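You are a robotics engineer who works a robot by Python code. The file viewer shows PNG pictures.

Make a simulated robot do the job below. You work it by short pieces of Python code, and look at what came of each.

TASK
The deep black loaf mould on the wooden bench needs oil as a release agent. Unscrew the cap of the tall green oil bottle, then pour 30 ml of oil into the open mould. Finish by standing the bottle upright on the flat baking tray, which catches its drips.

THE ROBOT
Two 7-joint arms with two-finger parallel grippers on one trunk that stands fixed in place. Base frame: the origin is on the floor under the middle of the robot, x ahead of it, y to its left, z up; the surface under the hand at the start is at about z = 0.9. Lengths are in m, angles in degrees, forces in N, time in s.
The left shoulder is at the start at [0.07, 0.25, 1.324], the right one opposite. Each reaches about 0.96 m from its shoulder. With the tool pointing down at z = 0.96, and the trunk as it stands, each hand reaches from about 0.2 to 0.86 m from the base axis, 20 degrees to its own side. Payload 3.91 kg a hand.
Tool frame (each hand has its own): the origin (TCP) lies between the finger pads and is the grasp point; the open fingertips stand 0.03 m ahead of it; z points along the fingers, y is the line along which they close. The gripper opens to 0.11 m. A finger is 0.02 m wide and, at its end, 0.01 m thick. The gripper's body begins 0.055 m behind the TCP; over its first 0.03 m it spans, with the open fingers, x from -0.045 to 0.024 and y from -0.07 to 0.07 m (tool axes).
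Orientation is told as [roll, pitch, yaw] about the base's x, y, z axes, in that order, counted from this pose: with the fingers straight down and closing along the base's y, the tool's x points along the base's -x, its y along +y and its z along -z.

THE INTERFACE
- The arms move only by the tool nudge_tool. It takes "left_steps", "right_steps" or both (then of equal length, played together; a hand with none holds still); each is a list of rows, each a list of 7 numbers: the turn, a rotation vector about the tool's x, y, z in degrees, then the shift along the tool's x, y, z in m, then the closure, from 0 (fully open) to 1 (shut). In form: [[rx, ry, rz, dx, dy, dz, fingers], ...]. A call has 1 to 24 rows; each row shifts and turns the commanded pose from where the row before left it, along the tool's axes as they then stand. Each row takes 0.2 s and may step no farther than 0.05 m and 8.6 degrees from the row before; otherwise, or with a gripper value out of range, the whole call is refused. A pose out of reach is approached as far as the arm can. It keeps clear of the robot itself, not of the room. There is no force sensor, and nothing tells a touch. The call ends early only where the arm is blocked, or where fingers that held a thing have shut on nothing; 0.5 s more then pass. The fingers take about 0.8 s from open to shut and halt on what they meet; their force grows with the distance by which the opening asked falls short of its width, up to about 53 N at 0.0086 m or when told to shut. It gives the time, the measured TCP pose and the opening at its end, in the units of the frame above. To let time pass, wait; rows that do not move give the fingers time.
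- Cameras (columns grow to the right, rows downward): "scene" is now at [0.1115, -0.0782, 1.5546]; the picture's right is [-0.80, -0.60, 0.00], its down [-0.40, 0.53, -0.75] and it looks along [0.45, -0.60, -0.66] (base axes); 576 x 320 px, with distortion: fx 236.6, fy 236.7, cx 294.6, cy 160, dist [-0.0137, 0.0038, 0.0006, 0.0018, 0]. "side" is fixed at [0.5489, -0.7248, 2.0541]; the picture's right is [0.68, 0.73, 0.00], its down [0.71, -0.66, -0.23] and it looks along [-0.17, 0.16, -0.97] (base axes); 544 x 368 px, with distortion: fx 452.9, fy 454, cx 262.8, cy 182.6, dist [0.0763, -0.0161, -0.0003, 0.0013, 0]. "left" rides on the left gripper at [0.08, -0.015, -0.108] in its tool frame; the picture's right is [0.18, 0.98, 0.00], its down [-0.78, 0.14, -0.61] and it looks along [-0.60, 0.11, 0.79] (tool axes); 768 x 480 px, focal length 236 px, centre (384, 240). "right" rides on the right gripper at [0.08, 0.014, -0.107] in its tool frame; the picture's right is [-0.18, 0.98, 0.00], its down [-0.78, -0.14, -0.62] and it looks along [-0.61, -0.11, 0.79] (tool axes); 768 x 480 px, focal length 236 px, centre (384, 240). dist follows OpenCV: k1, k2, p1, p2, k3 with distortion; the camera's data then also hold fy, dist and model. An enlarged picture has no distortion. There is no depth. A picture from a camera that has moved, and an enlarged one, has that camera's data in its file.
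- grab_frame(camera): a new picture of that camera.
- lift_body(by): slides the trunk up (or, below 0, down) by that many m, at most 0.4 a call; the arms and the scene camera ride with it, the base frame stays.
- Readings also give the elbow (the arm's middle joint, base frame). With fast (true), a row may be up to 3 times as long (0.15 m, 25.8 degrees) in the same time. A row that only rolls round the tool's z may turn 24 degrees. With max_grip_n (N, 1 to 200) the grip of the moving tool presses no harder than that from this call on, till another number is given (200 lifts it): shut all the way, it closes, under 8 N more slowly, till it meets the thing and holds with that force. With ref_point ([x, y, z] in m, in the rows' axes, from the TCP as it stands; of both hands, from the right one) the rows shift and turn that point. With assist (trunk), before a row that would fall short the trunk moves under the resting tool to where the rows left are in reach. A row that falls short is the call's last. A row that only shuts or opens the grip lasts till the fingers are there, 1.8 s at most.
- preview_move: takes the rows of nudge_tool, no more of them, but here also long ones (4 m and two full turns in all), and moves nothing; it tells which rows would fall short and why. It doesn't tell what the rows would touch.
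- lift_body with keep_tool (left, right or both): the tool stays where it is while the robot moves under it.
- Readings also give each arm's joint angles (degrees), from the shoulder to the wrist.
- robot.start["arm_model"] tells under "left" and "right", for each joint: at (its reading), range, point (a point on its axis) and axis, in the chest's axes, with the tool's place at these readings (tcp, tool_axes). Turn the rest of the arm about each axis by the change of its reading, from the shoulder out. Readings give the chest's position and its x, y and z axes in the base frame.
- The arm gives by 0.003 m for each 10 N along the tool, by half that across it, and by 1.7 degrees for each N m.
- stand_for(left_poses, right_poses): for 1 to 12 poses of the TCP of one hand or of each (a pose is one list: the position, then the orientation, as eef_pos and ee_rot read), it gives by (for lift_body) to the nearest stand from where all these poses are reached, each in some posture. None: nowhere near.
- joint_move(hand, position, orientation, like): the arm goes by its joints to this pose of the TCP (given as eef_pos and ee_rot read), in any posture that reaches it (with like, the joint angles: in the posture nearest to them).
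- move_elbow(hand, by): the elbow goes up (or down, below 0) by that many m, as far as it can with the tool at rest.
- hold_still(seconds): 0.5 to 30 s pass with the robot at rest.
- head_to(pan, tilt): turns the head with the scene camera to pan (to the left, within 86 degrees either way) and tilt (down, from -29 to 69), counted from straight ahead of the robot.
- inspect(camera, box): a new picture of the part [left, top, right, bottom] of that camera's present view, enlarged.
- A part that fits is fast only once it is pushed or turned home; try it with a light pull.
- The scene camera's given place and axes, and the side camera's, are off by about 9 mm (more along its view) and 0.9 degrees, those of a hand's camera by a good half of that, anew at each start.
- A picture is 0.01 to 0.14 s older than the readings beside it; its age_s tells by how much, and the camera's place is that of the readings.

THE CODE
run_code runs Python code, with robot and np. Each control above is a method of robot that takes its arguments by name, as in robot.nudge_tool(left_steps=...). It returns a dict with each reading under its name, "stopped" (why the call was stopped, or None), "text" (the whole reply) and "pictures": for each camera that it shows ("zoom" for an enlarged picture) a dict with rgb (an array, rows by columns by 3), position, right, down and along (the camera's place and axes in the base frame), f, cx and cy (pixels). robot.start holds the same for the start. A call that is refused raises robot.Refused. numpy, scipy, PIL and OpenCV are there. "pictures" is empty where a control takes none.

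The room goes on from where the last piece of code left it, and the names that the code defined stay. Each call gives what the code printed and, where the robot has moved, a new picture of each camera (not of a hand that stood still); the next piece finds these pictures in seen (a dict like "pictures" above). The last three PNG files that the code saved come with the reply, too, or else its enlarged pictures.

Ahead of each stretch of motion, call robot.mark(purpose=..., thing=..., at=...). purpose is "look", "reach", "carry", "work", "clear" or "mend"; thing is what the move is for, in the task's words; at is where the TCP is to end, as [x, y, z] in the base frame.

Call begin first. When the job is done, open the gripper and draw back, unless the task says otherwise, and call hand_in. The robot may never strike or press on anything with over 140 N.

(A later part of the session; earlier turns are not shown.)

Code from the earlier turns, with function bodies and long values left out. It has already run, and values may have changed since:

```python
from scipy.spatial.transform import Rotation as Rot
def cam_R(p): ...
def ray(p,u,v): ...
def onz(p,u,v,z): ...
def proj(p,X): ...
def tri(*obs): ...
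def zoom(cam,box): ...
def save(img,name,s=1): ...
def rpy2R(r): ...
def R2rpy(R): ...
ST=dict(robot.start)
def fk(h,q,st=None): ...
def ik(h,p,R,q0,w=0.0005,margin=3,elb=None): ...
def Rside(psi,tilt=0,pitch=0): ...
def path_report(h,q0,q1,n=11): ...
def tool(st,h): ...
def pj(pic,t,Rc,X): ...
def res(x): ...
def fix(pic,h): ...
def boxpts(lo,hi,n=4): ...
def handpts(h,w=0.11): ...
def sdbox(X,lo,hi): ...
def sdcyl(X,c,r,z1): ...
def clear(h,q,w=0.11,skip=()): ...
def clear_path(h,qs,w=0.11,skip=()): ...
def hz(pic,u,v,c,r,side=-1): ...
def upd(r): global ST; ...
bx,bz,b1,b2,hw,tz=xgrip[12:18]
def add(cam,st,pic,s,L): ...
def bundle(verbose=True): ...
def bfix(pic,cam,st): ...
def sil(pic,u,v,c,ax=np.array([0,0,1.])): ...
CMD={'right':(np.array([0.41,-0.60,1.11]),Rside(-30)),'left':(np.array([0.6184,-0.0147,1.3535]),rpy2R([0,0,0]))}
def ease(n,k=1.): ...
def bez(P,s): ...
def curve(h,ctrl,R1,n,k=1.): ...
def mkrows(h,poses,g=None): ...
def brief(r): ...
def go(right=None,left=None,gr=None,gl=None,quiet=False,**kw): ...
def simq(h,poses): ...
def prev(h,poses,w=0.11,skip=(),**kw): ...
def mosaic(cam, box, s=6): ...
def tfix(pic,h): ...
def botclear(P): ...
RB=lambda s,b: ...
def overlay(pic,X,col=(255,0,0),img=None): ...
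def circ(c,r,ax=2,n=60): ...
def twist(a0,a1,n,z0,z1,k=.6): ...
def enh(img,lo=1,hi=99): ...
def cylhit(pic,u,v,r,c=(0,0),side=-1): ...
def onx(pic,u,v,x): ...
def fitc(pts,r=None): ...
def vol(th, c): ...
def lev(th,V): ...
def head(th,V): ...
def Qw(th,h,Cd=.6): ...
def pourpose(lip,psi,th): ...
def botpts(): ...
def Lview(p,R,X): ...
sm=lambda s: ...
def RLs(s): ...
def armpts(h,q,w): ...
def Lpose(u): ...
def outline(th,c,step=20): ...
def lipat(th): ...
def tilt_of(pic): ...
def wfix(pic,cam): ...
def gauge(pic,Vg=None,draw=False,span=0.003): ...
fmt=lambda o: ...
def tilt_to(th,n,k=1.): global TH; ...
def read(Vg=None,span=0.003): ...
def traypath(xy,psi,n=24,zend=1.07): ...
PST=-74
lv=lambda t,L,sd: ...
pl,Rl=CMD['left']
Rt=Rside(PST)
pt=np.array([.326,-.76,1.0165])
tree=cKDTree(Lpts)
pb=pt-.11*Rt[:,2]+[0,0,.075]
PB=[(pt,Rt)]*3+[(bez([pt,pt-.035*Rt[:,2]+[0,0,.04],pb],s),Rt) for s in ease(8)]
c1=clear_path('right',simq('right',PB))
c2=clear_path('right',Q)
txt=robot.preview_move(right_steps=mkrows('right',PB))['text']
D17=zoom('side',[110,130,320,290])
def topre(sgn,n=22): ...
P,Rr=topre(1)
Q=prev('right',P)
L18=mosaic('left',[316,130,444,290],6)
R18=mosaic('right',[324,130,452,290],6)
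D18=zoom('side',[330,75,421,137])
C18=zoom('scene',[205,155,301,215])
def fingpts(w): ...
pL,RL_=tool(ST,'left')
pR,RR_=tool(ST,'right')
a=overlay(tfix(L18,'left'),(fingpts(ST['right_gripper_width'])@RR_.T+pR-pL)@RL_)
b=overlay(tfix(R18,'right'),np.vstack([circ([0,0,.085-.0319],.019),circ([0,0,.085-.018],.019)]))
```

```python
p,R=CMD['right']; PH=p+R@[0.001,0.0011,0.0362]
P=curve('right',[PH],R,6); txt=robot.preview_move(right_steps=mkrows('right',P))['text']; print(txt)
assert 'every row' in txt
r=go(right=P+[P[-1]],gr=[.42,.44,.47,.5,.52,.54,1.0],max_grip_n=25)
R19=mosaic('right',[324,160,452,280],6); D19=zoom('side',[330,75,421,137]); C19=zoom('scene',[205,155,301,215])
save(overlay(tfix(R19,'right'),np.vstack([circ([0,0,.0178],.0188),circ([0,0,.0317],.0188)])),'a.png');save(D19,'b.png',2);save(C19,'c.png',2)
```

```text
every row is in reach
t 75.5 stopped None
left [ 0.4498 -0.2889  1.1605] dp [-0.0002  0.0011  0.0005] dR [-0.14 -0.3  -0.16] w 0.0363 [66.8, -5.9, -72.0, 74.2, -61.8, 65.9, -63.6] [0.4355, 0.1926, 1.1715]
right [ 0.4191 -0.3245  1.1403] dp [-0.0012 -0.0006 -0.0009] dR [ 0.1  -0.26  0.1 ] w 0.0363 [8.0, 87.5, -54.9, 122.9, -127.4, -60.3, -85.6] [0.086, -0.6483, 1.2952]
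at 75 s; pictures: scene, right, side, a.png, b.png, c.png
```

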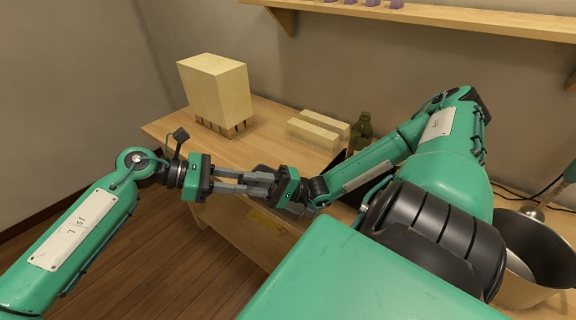

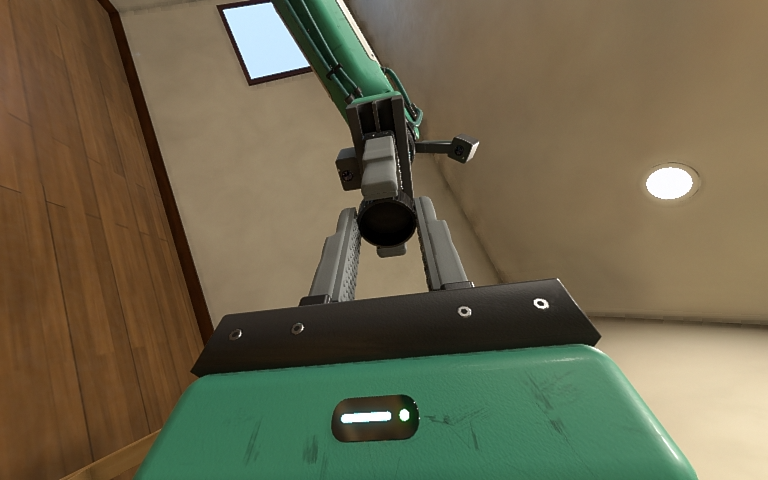

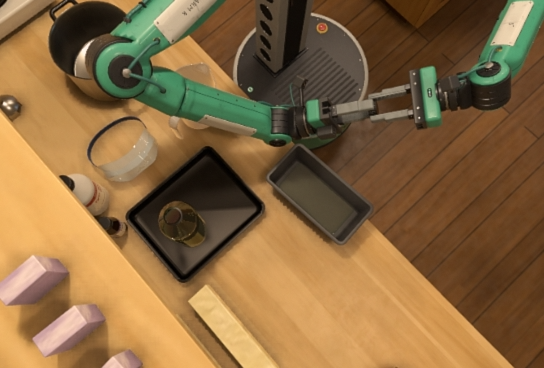

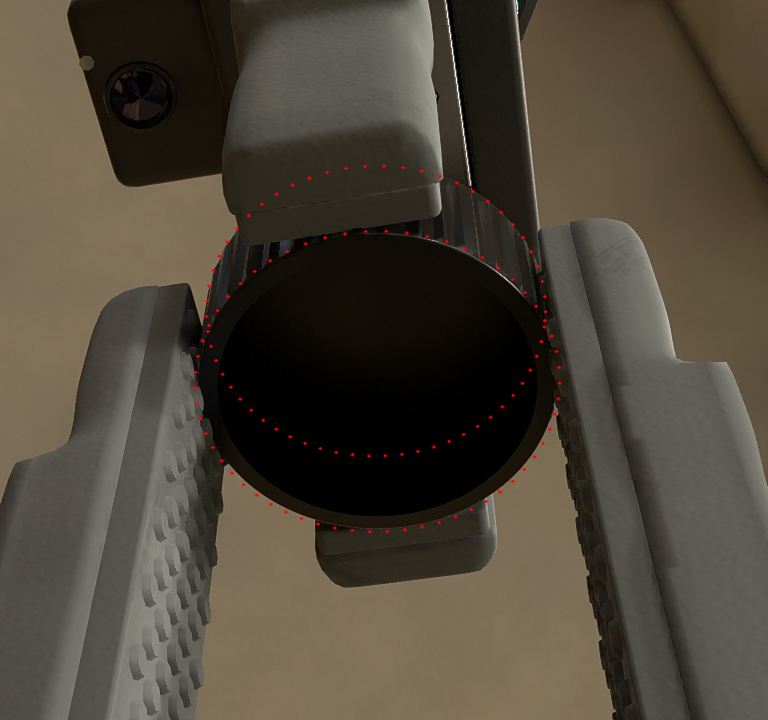

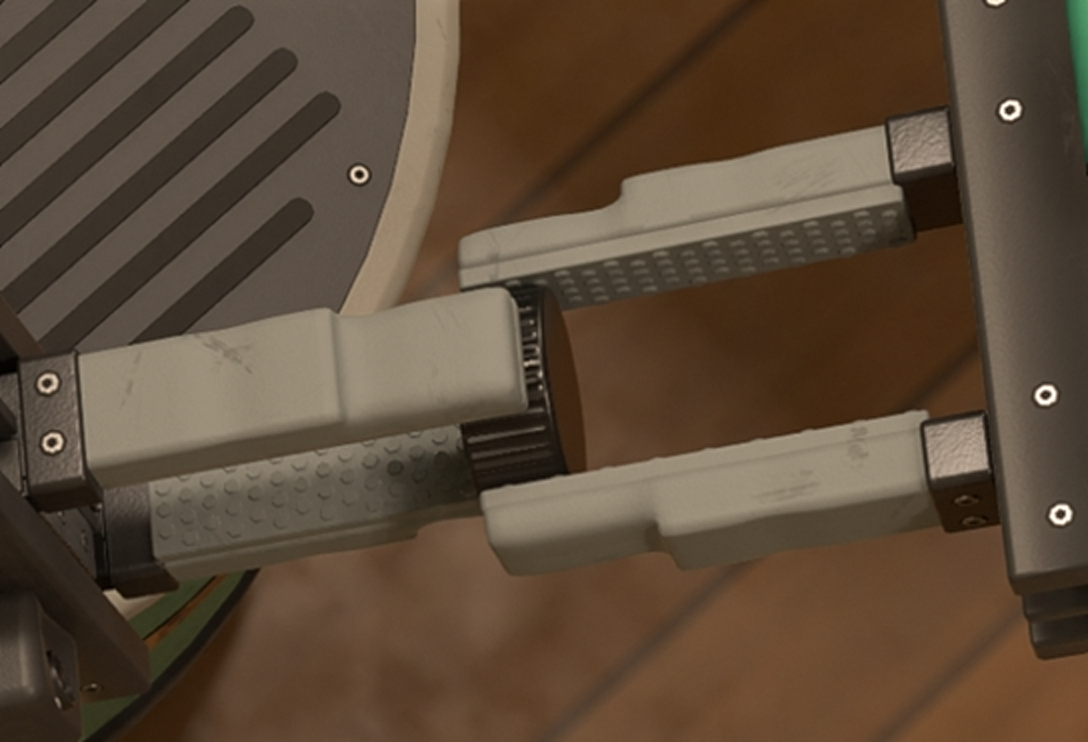

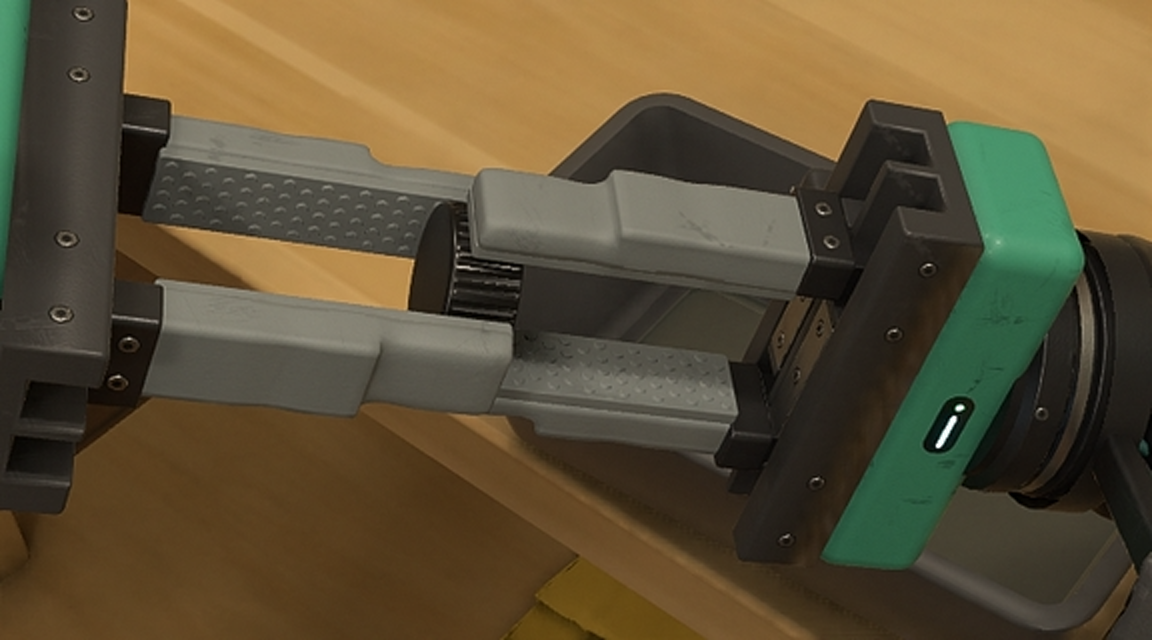

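```python
pl2=pl-0.10*Rl[:,2]
PLr=[(pl,Rl)]*2+curve('left',[pl2],Rl,7); txt=robot.preview_move(left_steps=mkrows('left',PLr,0.))['text']; print(txt); assert 'every row' in txt
robot.mark(purpose="clear",thing="cap of the oil bottle (passed to the right hand)",at=pl2.tolist())
r=go(left=PLr,gl=0.)
q0=np.array(ST['right_joint angles'])
for spot in ([.255,-.495,1.02],[.255,-.495,1.04],[.53,-.63,1.02]):
    for yaw in (110,130,150):
        q1,e=ik('right',np.array(spot),rpy2R([0,0,yaw]),np.r_[q0[:5],50,q0[6]]); q2,e2=ik('right',np.r_[spot[:2],.934],rpy2R([0,0,yaw]),q1)
        print(spot,yaw,q1.round(0),round(e,2),clear_path('right',np.linspace(q0,q1,30),.036)); print('     ',q2.round(0),clear_path('right',np.linspace(q1,q2,5),.07))
```

```text
every row is in reach
t 78.4 stopped None
left [ 0.507  -0.2196  1.2005] dp [-0.0017  0.0004 -0.0002] dR [-0.12 -0.1  -0.08] w 0.1099 [70.2, 0.5, -67.1, 73.5, -57.2, 74.0, -65.6] [0.4496, 0.236, 1.197]
right [ 0.4193 -0.3236  1.1411] dp [-0.001   0.0003 -0.0001] dR [-0.   -0.3   0.19] w 0.0363 [8.0, 87.5, -54.9, 122.7, -127.5, -60.4, -85.3] [0.086, -0.6483, 1.2952]
[0.255, -0.495, 1.02] 110 [  82.   63. -144.  141. -152.   80. -169.] 24.38 {'bench': 0.04, 'mould': 0.03, 'tray': 0.124, 'jug': 0.045, 'jugh': 0.081, 'pot': 0.138, 'soap': 0.329, 'shelf': 0.147, 'block': 0.492, 'lav': 0.262, 'bottle': 0.104}
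      [  75.   66. -144.  139. -161.   76. -169.] {'bench': 0.035, 'mould': 0.045, 'tray': 0.14, 'jug': 0.053, 'jugh': 0.129, 'pot': 0.215, 'soap': 0.352, 'shelf': 0.194, 'block': 0.552, 'lav': 0.305, 'bottle': 0.108}
[0.255, -0.495, 1.02] 130 [  80.   46. -144.  141. -146.   89. -169.] 29.48 {'bench': 0.072, 'mould': 0.032, 'tray': 0.124, 'jug': 0.038, 'jugh': 0.072, 'pot': 0.13, 'soap': 0.313, 'shelf': 0.147, 'block': 0.468, 'lav': 0.25, 'bottle': 0.094}
      [  70.   53. -144.  141. -161.   87. -169.] {'bench': 0.061, 'mould': 0.09, 'tray': 0.182, 'jug': 0.089, 'jugh': 0.157, 'pot': 0.253, 'soap': 0.322, 'shelf': 0.257, 'block': 0.468, 'lav': 0.336, 'bottle': 0.109}
[0.255, -0.495, 1.02] 150 [  26.  114.  -67.  136. -103.   48.   62.] 0.0 {'bench': 0.066, 'mould': -0.001, 'tray': 0.078, 'jug': 0.033, 'jugh': 0.079, 'pot': 0.149, 'soap': 0.277, 'shelf': 0.116, 'block': 0.449, 'lav': 0.286, 'bottle': 0.131}
      [  23.  103.  -73.  129. -116.   45.   70.] {'bench': -0.001, 'mould': 0.042, 'tray': 0.035, 'jug': 0.022, 'jugh': 0.075, 'pot': 0.175, 'soap': 0.246, 'shelf': 0.116, 'block': 0.503, 'lav': 0.313, 'bottle': 0.128}
[0.255, -0.495, 1.04] 110 [  86.   60. -144.  141. -145.   81. -169.] 25.33 {'bench': 0.044, 'mould': 0.033, 'tray': 0.124, 'jug': 0.048, 'jugh': 0.082, 'pot': 0.138, 'soap': 0.329, 'shelf': 0.147, 'block': 0.492, 'lav': 0.261, 'bottle': 0.102}
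      [  75.   66. -144.  139. -161.   76. -169.] {'bench': 0.035, 'mould': 0.038, 'tray': 0.14, 'jug': 0.053, 'jugh': 0.129, 'pot': 0.215, 'soap': 0.352, 'shelf': 0.196, 'block': 0.533, 'lav': 0.305, 'bottle': 0.108}
[0.255, -0.495, 1.04] 130 [  83.   44. -144.  141. -141.   89. -169.] 30.28 {'bench': 0.075, 'mould': 0.031, 'tray': 0.124, 'jug': 0.04, 'jugh': 0.073, 'pot': 0.13, 'soap': 0.313, 'shelf': 0.147, 'block': 0.457, 'lav': 0.25, 'bottle': 0.094}
      [  70.   53. -144.  141. -161.   87. -169.] {'bench': 0.061, 'mould': 0.087, 'tray': 0.182, 'jug': 0.089, 'jugh': 0.157, 'pot': 0.253, 'soap': 0.322, 'shelf': 0.257, 'block': 0.457, 'lav': 0.336, 'bottle': 0.109}
[0.255, -0.495, 1.04] 150 [ 26. 117. -65. 137. -99.  49.  60.] 0.0 {'bench': 0.083, 'mould': 0.015, 'tray': 0.093, 'jug': 0.05, 'jugh': 0.087, 'pot': 0.149, 'soap': 0.287, 'shelf': 0.116, 'block': 0.447, 'lav': 0.286, 'bottle': 0.131}
      [  22.  103.  -72.  129. -116.   45.   70.] {'bench': -0.001, 'mould': 0.042, 'tray': 0.034, 'jug': 0.022, 'jugh': 0.074, 'pot': 0.175, 'soap': 0.246, 'shelf': 0.116, 'block': 0.502, 'lav': 0.313, 'bottle': 0.127}
[0.53, -0.63, 1.02] 110 [ -57.  144.  -25.   81. -161.  -36. -168.] 4.5 {'bench': 0.067, 'mould': 0.019, 'tray': 0.042, 'jug': 0.056, 'jugh': 0.081, 'pot': 0.149, 'soap': 0.095, 'shelf': 0.116, 'block': 0.282, 'lav': 0.188, 'bottle': -0.036}
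      [ -63.  144.  -21.   83. -161.  -27. -168.] {'bench': 0.011, 'mould': 0.045, 'tray': 0.05, 'jug': 0.273, 'jugh': 0.281, 'pot': 0.302, 'soap': 0.076, 'shelf': 0.185, 'block': 0.282, 'lav': 0.34, 'bottle': 0.097}
[0.53, -0.63, 1.02] 130 [ -63.  144.  -22.   71. -161.  -46. -169.] 10.33 {'bench': 0.061, 'mould': 0.019, 'tray': 0.037, 'jug': 0.056, 'jugh': 0.078, 'pot': 0.149, 'soap': 0.082, 'shelf': 0.116, 'block': 0.249, 'lav': 0.177, 'bottle': -0.055}
      [ -63.  144.  -20.   82. -161.  -29. -169.] {'bench': 0.015, 'mould': 0.049, 'tray': 0.064, 'jug': 0.284, 'jugh': 0.292, 'pot': 0.302, 'soap': 0.08, 'shelf': 0.183, 'block': 0.249, 'lav': 0.352, 'bottle': 0.113}
[0.53, -0.63, 1.02] 150 [  35.   72.  -36.   82. -104.   88.   33.] 0.0 {'bench': 0.054, 'mould': -0.008, 'tray': 0.109, 'jug': 0.057, 'jugh': 0.088, 'pot': 0.14, 'soap': 0.143, 'shelf': 0.147, 'block': 0.211, 'lav': 0.258, 'bottle': 0.046}
      [  31.   68.  -38.   76. -107.   80.   31.] {'bench': -0.001, 'mould': 0.017, 'tray': 0.071, 'jug': 0.091, 'jugh': 0.085, 'pot': 0.145, 'soap': 0.095, 'shelf': 0.207, 'block': 0.225, 'lav': 0.247, 'bottle': 0.036}
at 78 s; pictures: scene, left, side
```

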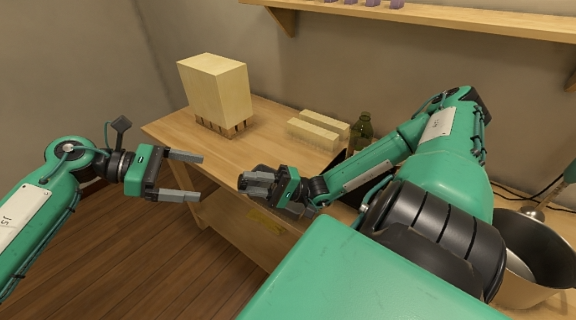

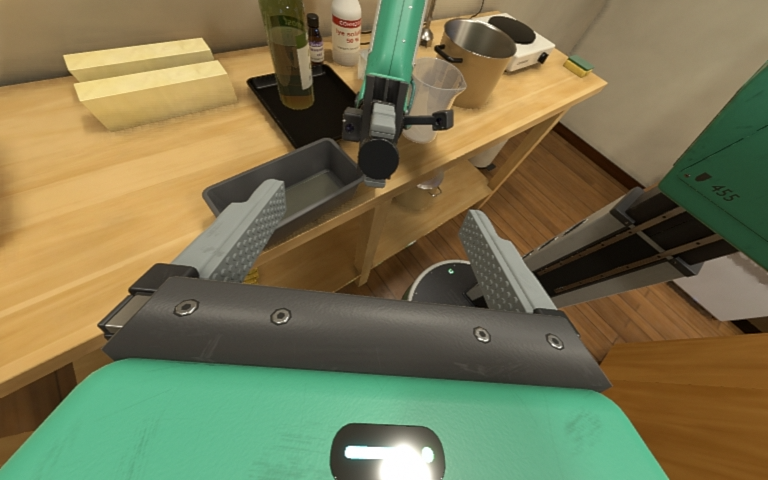

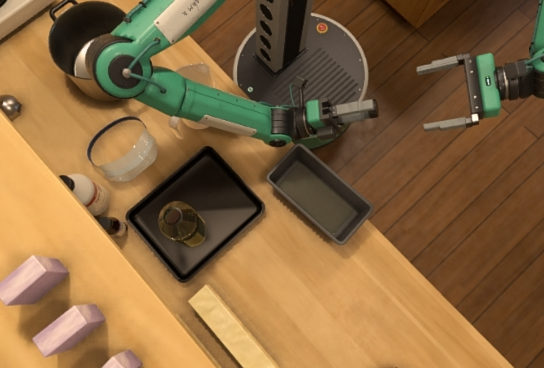

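```python
for spot in ([.27,-.49,1.04],[.27,-.49,1.06],[.275,-.48,1.07]):
    for yaw in (-20,-40,-60):
        q1,e=ik('right',np.array(spot),rpy2R([0,0,yaw]),np.r_[q0[:5],50,q0[6]]); q2,e2=ik('right',np.r_[spot[:2],.934],rpy2R([0,0,yaw]),q1)
        k=('mould','tray','jug','jugh','bottle','shelf'); a=clear_path('right',np.linspace(q0,q1,30),.036); b=clear_path('right',np.linspace(q1,q2,5),.07)
        print(spot,yaw,q1.round(0),round(e,2),[a[i] for i in k],q2.round(0),[b[i] for i in k])
```

```text
[0.27, -0.49, 1.04] -20 [  17.  117.  -56.  136.  -97.   47. -128.] 0.0 [0.009, 0.096, 0.057, 0.088, 0.145, 0.116] [  12.  102.  -62.  128. -115.   45. -119.] [0.021, 0.037, 0.026, 0.1, 0.148, 0.116]
[0.27, -0.49, 1.04] -40 [  18.  116.  -56.  136.  -98.   47. -108.] 0.0 [0.009, 0.097, 0.057, 0.088, 0.145, 0.116] [  13.  102.  -62.  128. -115.   45.  -99.] [0.016, 0.042, 0.048, 0.097, 0.154, 0.116]
[0.27, -0.49, 1.04] -60 [ 19. 116. -57. 136. -98.  48. -88.] 0.0 [0.009, 0.101, 0.057, 0.088, 0.145, 0.116] [  14.  102.  -63.  128. -115.   46.  -79.] [0.016, 0.054, 0.042, 0.099, 0.155, 0.116]
[0.27, -0.49, 1.06] -20 [  21.  118.  -56.  137.  -94.   49. -130.] 0.0 [0.024, 0.111, 0.057, 0.088, 0.145, 0.116] [  15.  102.  -64.  128. -115.   46. -119.] [0.021, 0.036, 0.027, 0.1, 0.146, 0.116]
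[0.27, -0.49, 1.06] -40 [  21.  118.  -56.  137.  -94.   49. -110.] 0.0 [0.024, 0.112, 0.057, 0.088, 0.145, 0.116] [  15.  102.  -64.  128. -115.   46.  -99.] [0.016, 0.042, 0.048, 0.097, 0.152, 0.116]
[0.27, -0.49, 1.06] -60 [ 22. 118. -57. 137. -94.  50. -91.] 0.0 [0.025, 0.115, 0.057, 0.088, 0.145, 0.116] [  16.  102.  -64.  128. -115.   46.  -79.] [0.016, 0.053, 0.042, 0.099, 0.156, 0.116]
[0.275, -0.48, 1.07] -20 [  22.  118.  -54.  138.  -93.   52. -129.] 0.0 [0.033, 0.124, 0.057, 0.088, 0.145, 0.116] [  15.  100.  -63.  129. -116.   48. -118.] [0.018, 0.046, 0.038, 0.109, 0.154, 0.116]
[0.275, -0.48, 1.07] -40 [  22.  118.  -54.  138.  -93.   52. -109.] 0.0 [0.032, 0.124, 0.057, 0.088, 0.145, 0.116] [  15.  100.  -63.  129. -116.   48.  -98.] [0.016, 0.051, 0.053, 0.107, 0.159, 0.116]
[0.275, -0.48, 1.07] -60 [ 22. 118. -54. 138. -93.  52. -89.] 0.0 [0.033, 0.124, 0.057, 0.088, 0.145, 0.116] [  15.  100.  -63.  129. -116.   48.  -78.] [0.016, 0.062, 0.049, 0.108, 0.159, 0.116]
at 78 s; pictures: none, as the robot has not moved
```

```python
PS=np.array([.26,-.49,.933]); via=np.array([.27,-.485,1.07]); RD=rpy2R([0,0,-50])
q1,e=ik('right',via,RD,np.r_[q0[:5],50,q0[6]]); a=clear_path('right',np.linspace(q0,q1,30),.036); print(q1,a); assert a['mould']>.025
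robot.mark(purpose="carry",thing="cap of the oil bottle, onto the bench",at=PS.tolist())
r=upd(robot.joint_move(hand='right',position=via.tolist(),orientation=[0,0,-50],like=[float(x) for x in q1])); CMD['right']=(via,RD); brief(r)
assert r['stopped'] is None and r['right_gripper_width']>.03
P=curve('right',[[.26,-.49,.97],PS],RD,11); b=clear_path('right',simq('right',P),.036); print(b); assert b['mould']>.015 and b['jug']>.02
r=go(right=P)
L20=zoom('left',[340,120,468,200]); R20=zoom('right',[324,180,452,260]); save(L20,'a.png',1.5); save(R20,'b.png')
```

```text
[  22.5245  118.9119  -55.5945  137.8129  -92.5264   50.7043 -100.5168] {'bench': 0.1, 'mould': 0.032, 'tray': 0.123, 'jug': 0.057, 'jugh': 0.088, 'pot': 0.149, 'soap': 0.32, 'shelf': 0.116, 'block': 0.466, 'lav': 0.286, 'bottle': 0.145}
Traceback (most recent call last):
  File "code55", line 5, in <module>
    r=upd(robot.joint_move(hand='right',position=via.tolist(),orientation=[0,0,-50],like=[float(x) for x in q1])); CMD['right']=(via,RD); brief(r)
          ~~~~~~~~~~~~~~~~^^^^^^^^^^^^^^^^^^^^^^^^^^^^^^^^^^^^^^^^^^^^^^^^^^^^^^^^^^^^^^^^^^^^^^^^^^^^^^^^^^^^^^
Refused: it found no way there; nothing moved
at 78 s; pictures: scene, side
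```

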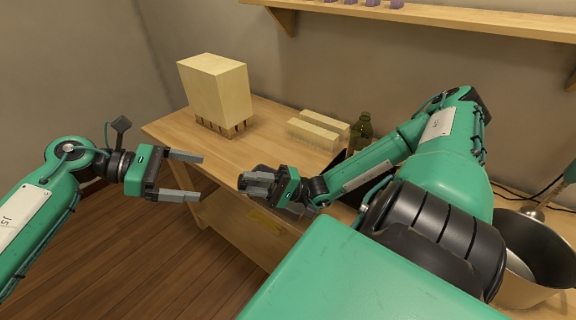

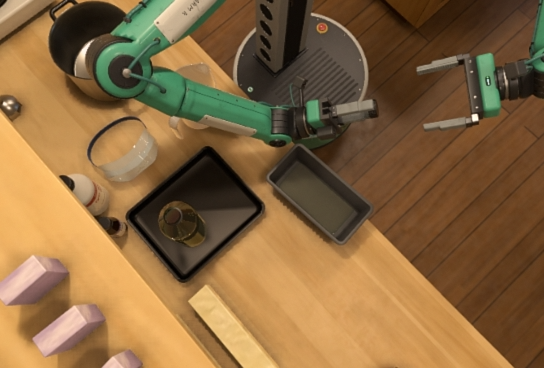

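```python
pc,Rc=CMD['right']; n=24
qe,_=ik('right',np.array([.26,-.49,.975]),RD,q1)
def jpath(u):
    q=bez([q0,q0+(q1-q0)*np.array([.9,.9,.9,.9,.3,.3,.3]),q1+(q1-qe)*.5,q1,qe],u); return fk('right',q)[:2]
e0=(pc-jpath(0)[0],Rot.from_matrix(Rc@jpath(0)[1].T).as_rotvec())
P=[]
for u in ease(20,.6):
    p,R=jpath(u); R=Rot.from_matrix(R).as_matrix(); P.append((p+e0[0]*(1-u),Rot.from_rotvec(e0[1]*(1-u)).as_matrix()@R))
# retime by turn and travel
U=np.linspace(0,1,200); PP=[jpath(u) for u in U]
dl=np.array([np.hypot(np.linalg.norm(b[0]-a[0])/.03,Rot.from_matrix(a[1].T@b[1]).magnitude()/np.radians(8)) for a,b in zip(PP,PP[1:])]); Lc=np.r_[0,np.cumsum(dl)]/dl.sum()
P=[]
for u in np.interp(ease(22,.55),Lc,U):
    p,R=jpath(u); R=Rot.from_matrix(R).as_matrix(); P.append((p+e0[0]*(1-u),Rot.from_rotvec(e0[1]*(1-u)).as_matrix()@R))
P[-1]=(np.array([.26,-.49,.975]),RD)
Q=prev('right',P,w=.036); print(np.c_[np.array(Q).round(0),[p for p,_ in P]])
```

```text
max turn 7.7 max step 0.023
every row is in reach
[  -3.  113.  -49.  133. -111.   37.  -87.] {'bench': 0.04, 'mould': 0.051, 'tray': 0.062, 'jug': 0.033, 'jugh': 0.092, 'pot': 0.158, 'soap': 0.324, 'shelf': 0.116, 'block': 0.467, 'lav': 0.292, 'bottle': 0.144}
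[[   9.       89.      -54.      123.     -127.      -57.      -85.        0.4235   -0.3258    1.1462]
 [   9.       92.      -54.      124.     -126.      -54.      -85.        0.4275   -0.3286    1.1508]
 [  10.       95.      -53.      126.     -124.      -49.      -86.        0.4319   -0.3325    1.1537]
 [  10.       98.      -52.      127.     -122.      -44.      -87.        0.436    -0.3378    1.1543]
 [  11.      101.      -52.      128.     -119.      -38.      -89.        0.439    -0.3449    1.1523]
 [  12.      104.      -51.      130.     -117.      -31.      -90.        0.4403   -0.3538    1.1479]
 [  12.      107.      -51.      131.     -113.      -25.      -92.        0.4391   -0.3645    1.1415]
 [  13.      109.      -51.      132.     -110.      -18.      -94.        0.435    -0.3765    1.1336]
 [  15.      112.      -51.      133.     -107.      -10.      -96.        0.4277   -0.3895    1.1249]
 [  18.      113.      -53.      134.     -105.       -2.      -96.        0.4172   -0.4029    1.1159]
 [  18.      115.      -53.      135.     -105.        5.      -94.        0.4039   -0.4161    1.1072]
 [  16.      117.      -51.      136.     -104.       11.      -94.        0.3882   -0.4288    1.0989]
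 [  14.      119.      -50.      136.     -101.       15.      -95.        0.3707   -0.4406    1.0913]
 [  12.      121.      -49.      137.      -99.       20.      -96.        0.3521   -0.4513    1.0843]
 [   9.      123.      -48.      137.      -96.       24.      -97.        0.3331   -0.461     1.0774]
 [   7.      124.      -47.      137.      -95.       28.      -97.        0.3144   -0.4698    1.0699]
 [   5.      124.      -47.      137.      -94.       31.      -97.        0.297    -0.4777    1.0603]
 [   2.      123.      -47.      136.      -96.       33.      -96.        0.2823   -0.4846    1.0461]
 [  -0.      121.      -47.      135.     -100.       35.      -93.        0.2726   -0.4892    1.0266]
 [  -1.      118.      -48.      134.     -104.       36.      -90.        0.267    -0.4909    1.0064]
 [  -2.      115.      -49.      134.     -108.       37.      -88.        0.2632   -0.4909    0.9889]
 [  -3.      113.      -49.      133.     -111.       37.      -87.        0.26     -0.49      0.975 ]]
at 78 s; pictures: scene, side
```

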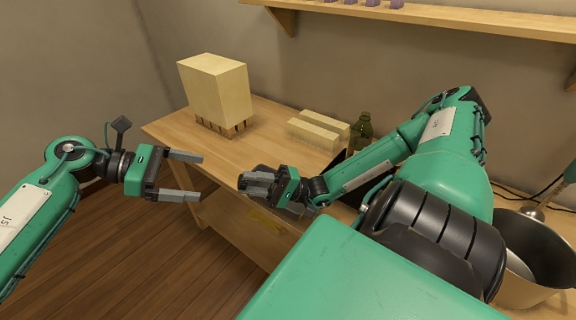

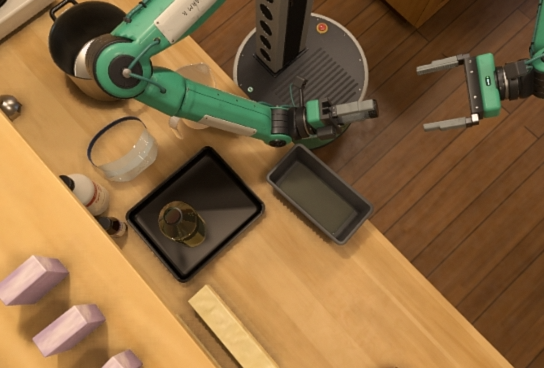

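```python
robot.mark(purpose="carry",thing="cap of the oil bottle, onto the bench",at=PS.tolist())
r=go(right=P)
assert r['stopped'] is None and r['right_gripper_width']>.03 and np.linalg.norm(np.array(r['right_eef_pos'])-P[-1][0])<.005
P=curve('right',[PS],RD,7); b=clear_path('right',simq('right',P),.036); print(b); assert b['mould']>.015 and b['jug']>.02
r=go(right=P)
L20=zoom('left',[340,120,468,200]); R20=zoom('right',[324,180,452,260]); save(L20,'a.png',1.5); save(R20,'b.png')
```

```text
t 83.2 stopped None
left [ 0.5072 -0.2194  1.2005] dp [-0.0015  0.0006 -0.0002] dR [-0.22 -0.2  -0.08] w 0.1099 [70.2, 0.6, -67.1, 73.5, -57.2, 74.0, -65.6] [0.4502, 0.2349, 1.1922]
right [ 0.2604 -0.4908  0.9745] dp [ 0.0004 -0.0008 -0.0005] dR [ 0.2 -0.1  0.1] w 0.0363 [-7.8, 115.3, -46.8, 133.6, -112.4, 33.7, -83.7] [0.1062, -0.6192, 1.4801]
{'bench': -0.002, 'mould': 0.017, 'tray': 0.057, 'jug': 0.033, 'jugh': 0.092, 'pot': 0.204, 'soap': 0.319, 'shelf': 0.123, 'block': 0.541, 'lav': 0.311, 'bottle': 0.158}
t 84.8 stopped None
left [ 0.5071 -0.2191  1.2006] dp [-0.0016  0.0009 -0.0001] dR [-0.21 -0.1  -0.04] w 0.1099 [70.2, 0.6, -67.1, 73.5, -57.2, 74.1, -65.6] [0.4502, 0.2349, 1.1922]
right [ 0.2605 -0.4898  0.9342] dp [0.0005 0.0002 0.0012] dR [ 0.2 -0.1  0. ] w 0.0362 [-9.7, 107.7, -46.4, 130.2, -119.0, 36.9, -81.2] [0.0988, -0.6345, 1.4272]
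at 85 s; pictures: scene, right, side, a.png, b.png
```

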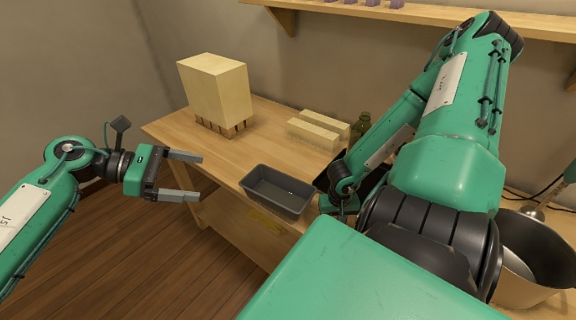

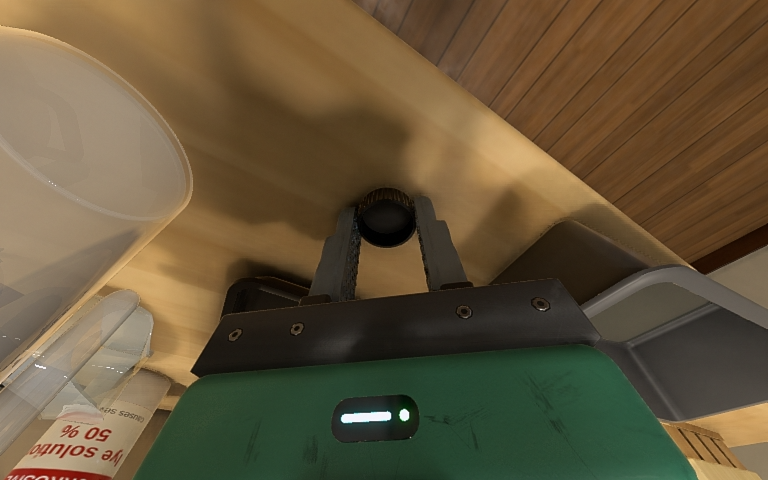

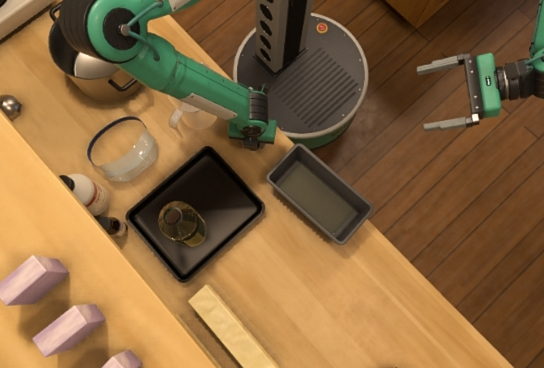

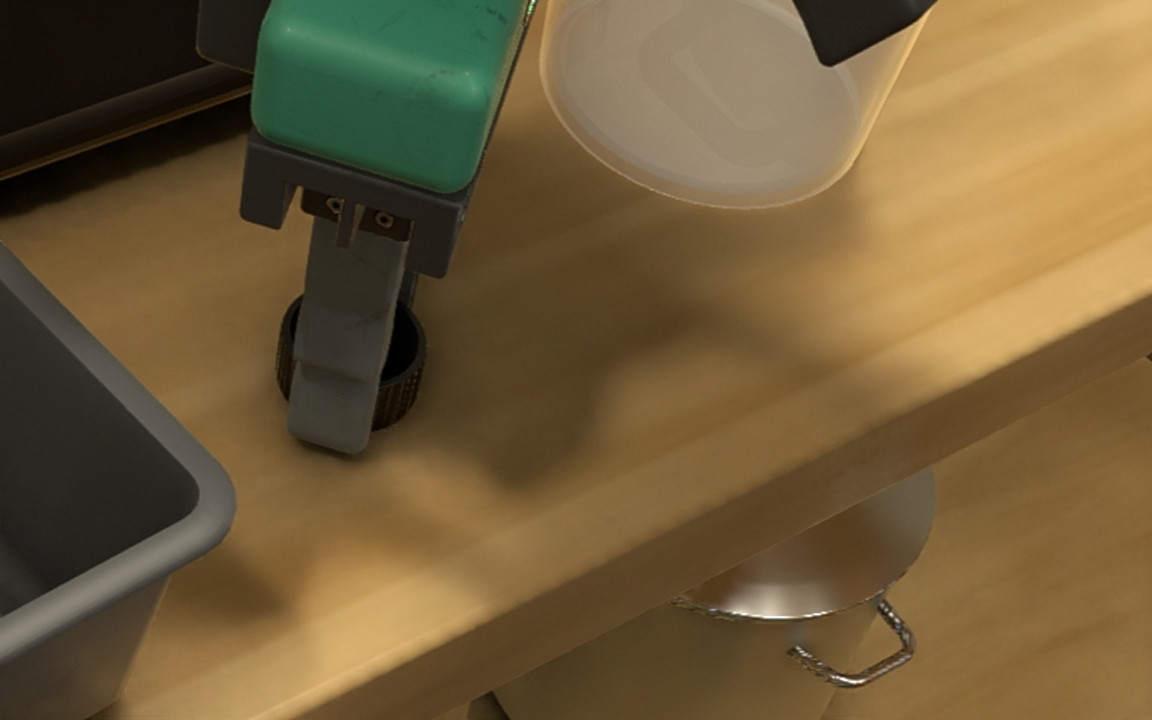

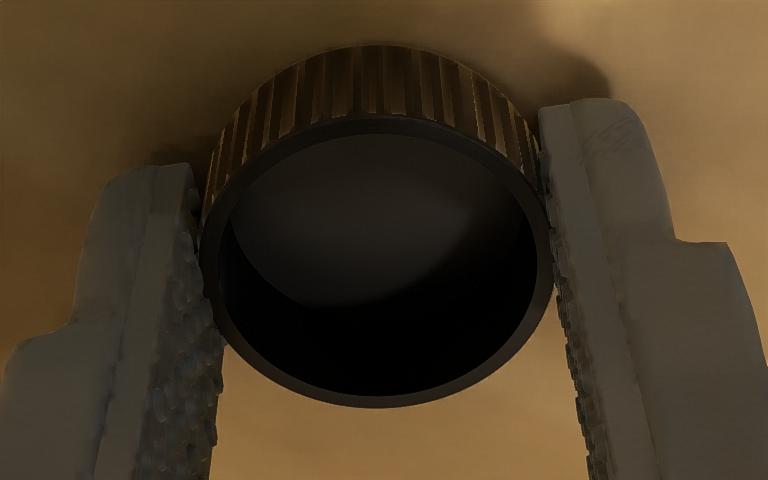

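```python
pf_=np.array([.33,-.44,1.09])
P=[CMD['right']]*2+curve('right',[PS+[0,0,.11],pf_],RD,11)
txt=robot.preview_move(right_steps=mkrows('right',P,0.))['text']; Q=simq('right',P); b=clear_path('right',Q[:7],.065); b2_=clear_path('right',Q[7:],.11); print(txt,b,b2_)
assert 'every row' in txt and min(b['mould'],b2_['mould'],b['jug'],b2_['jug'])>.014
robot.mark(purpose="clear",thing="cap of the oil bottle on the bench",at=pf_.tolist())
r=go(right=P,gr=[.42]*7+[.3,.15,0,0,0,0])
F1=zoom('side',[110,90,390,300]); F2=zoom('left',[170,0,426,260]); F3=zoom('scene',[225,100,405,235])
save(F1,'a.png',2);save(F2,'b.png',1.5);save(F3,'c.png',2)
```

```text
every row is in reach {'bench': -0.002, 'mould': 0.017, 'tray': 0.052, 'jug': 0.033, 'jugh': 0.092, 'pot': 0.204, 'soap': 0.319, 'shelf': 0.123, 'block': 0.531, 'lav': 0.311, 'bottle': 0.158} {'bench': 0.103, 'mould': 0.035, 'tray': 0.093, 'jug': 0.065, 'jugh': 0.12, 'pot': 0.249, 'soap': 0.339, 'shelf': 0.165, 'block': 0.488, 'lav': 0.341, 'bottle': 0.177}
t 88.1 stopped None
left [ 0.5071 -0.2191  1.2005] dp [-0.0016  0.0009 -0.0002] dR [-0.21 -0.1  -0.04] w 0.1099 [70.3, 0.5, -67.1, 73.5, -57.2, 74.0, -65.5] [0.4497, 0.2346, 1.1959]
right [ 0.3313 -0.4399  1.0909] dp [0.0013 0.0001 0.0009] dR [ 0.3 -0.1  0.1] w 0.1098 [-5.9, 126.3, -25.2, 137.1, -83.5, 43.6, -92.1] [0.1116, -0.5753, 1.5498]
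at 88 s; pictures: scene, right, side, a.png, b.png, c.png
```

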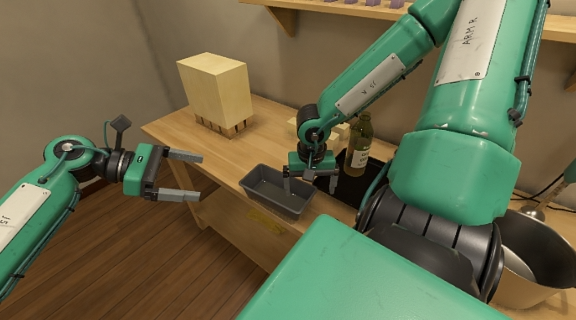

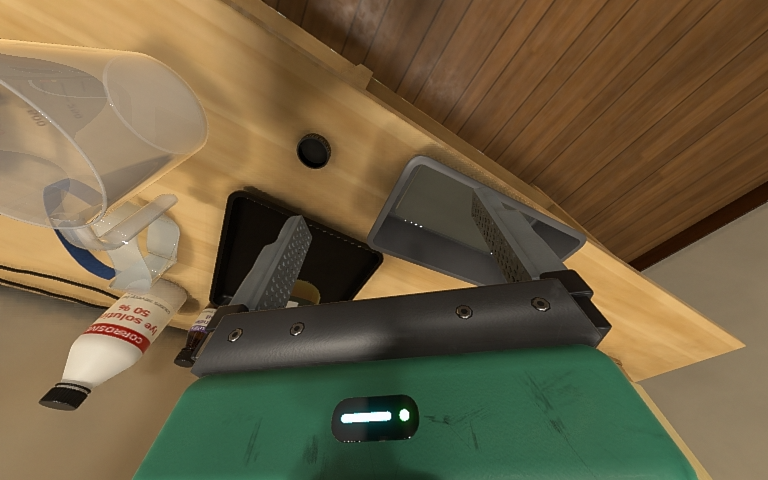

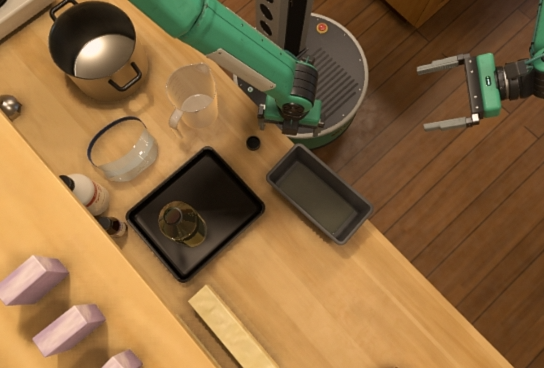

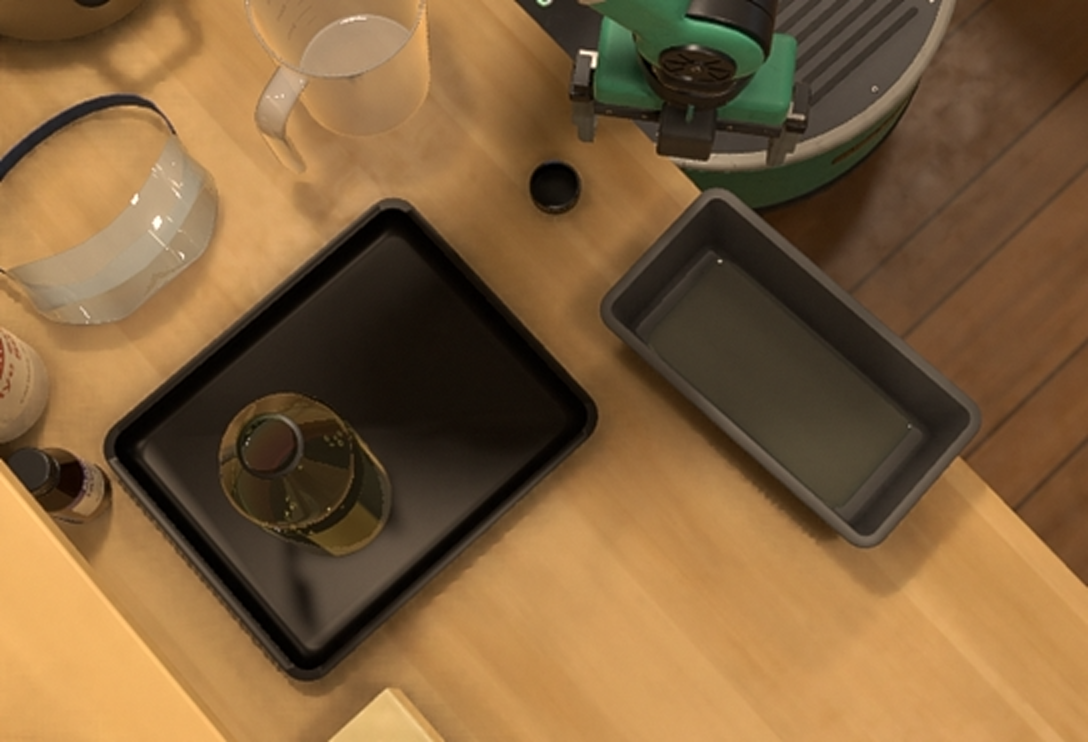

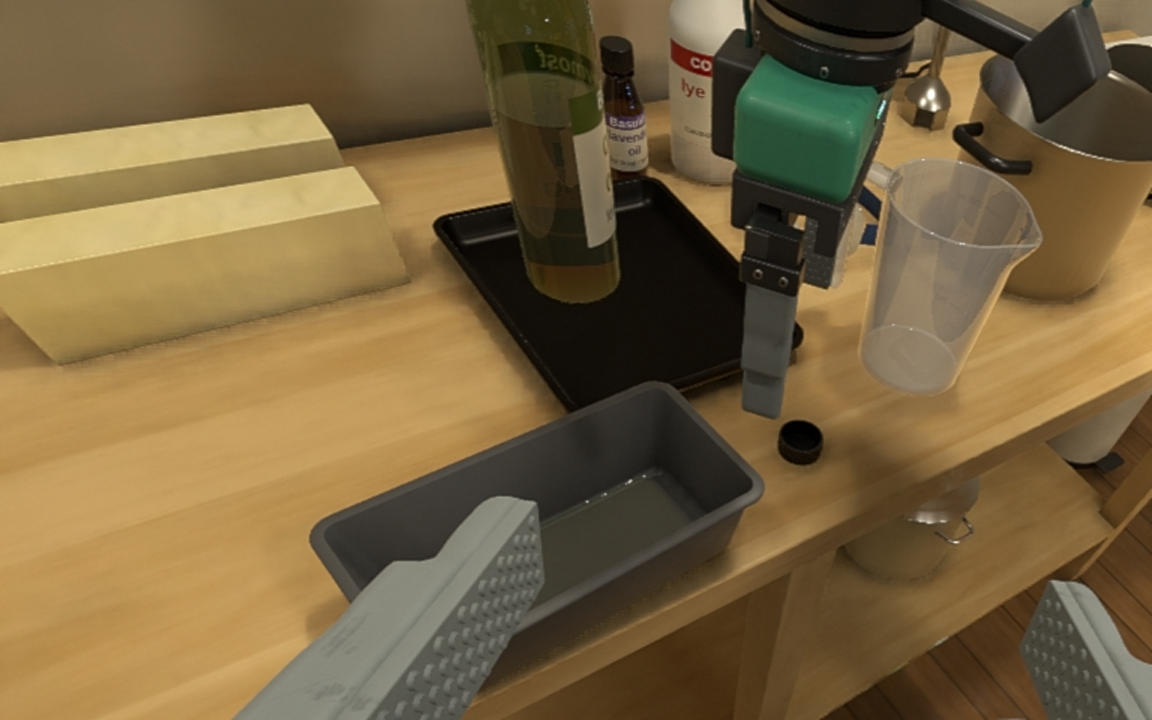

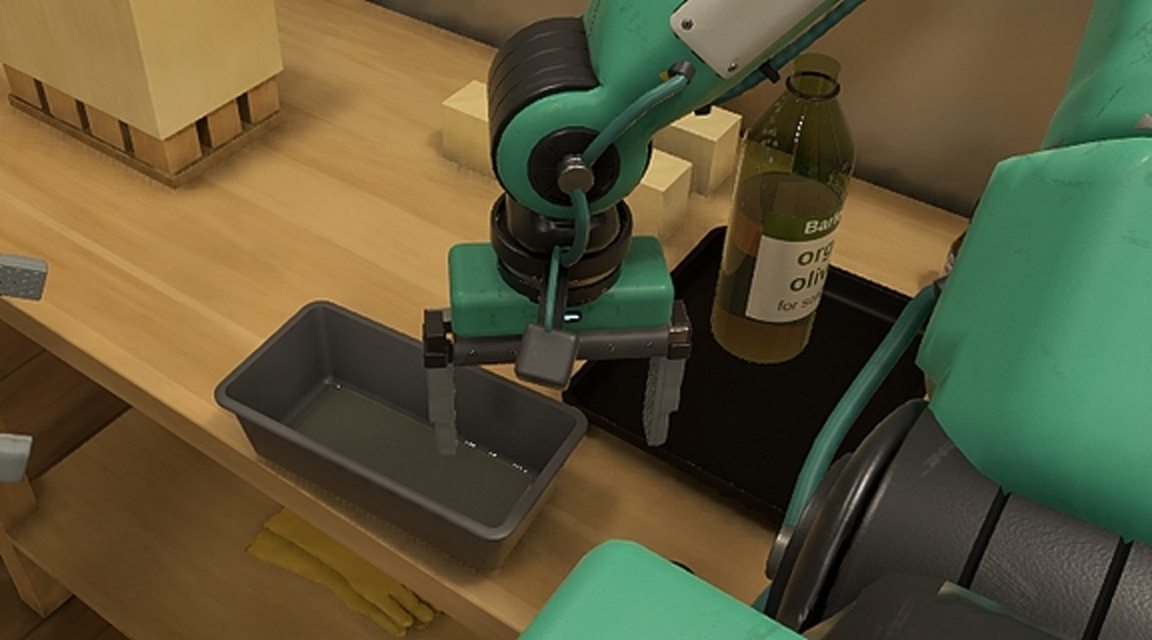

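Request:
hand_in()

```text
Handed in.
```

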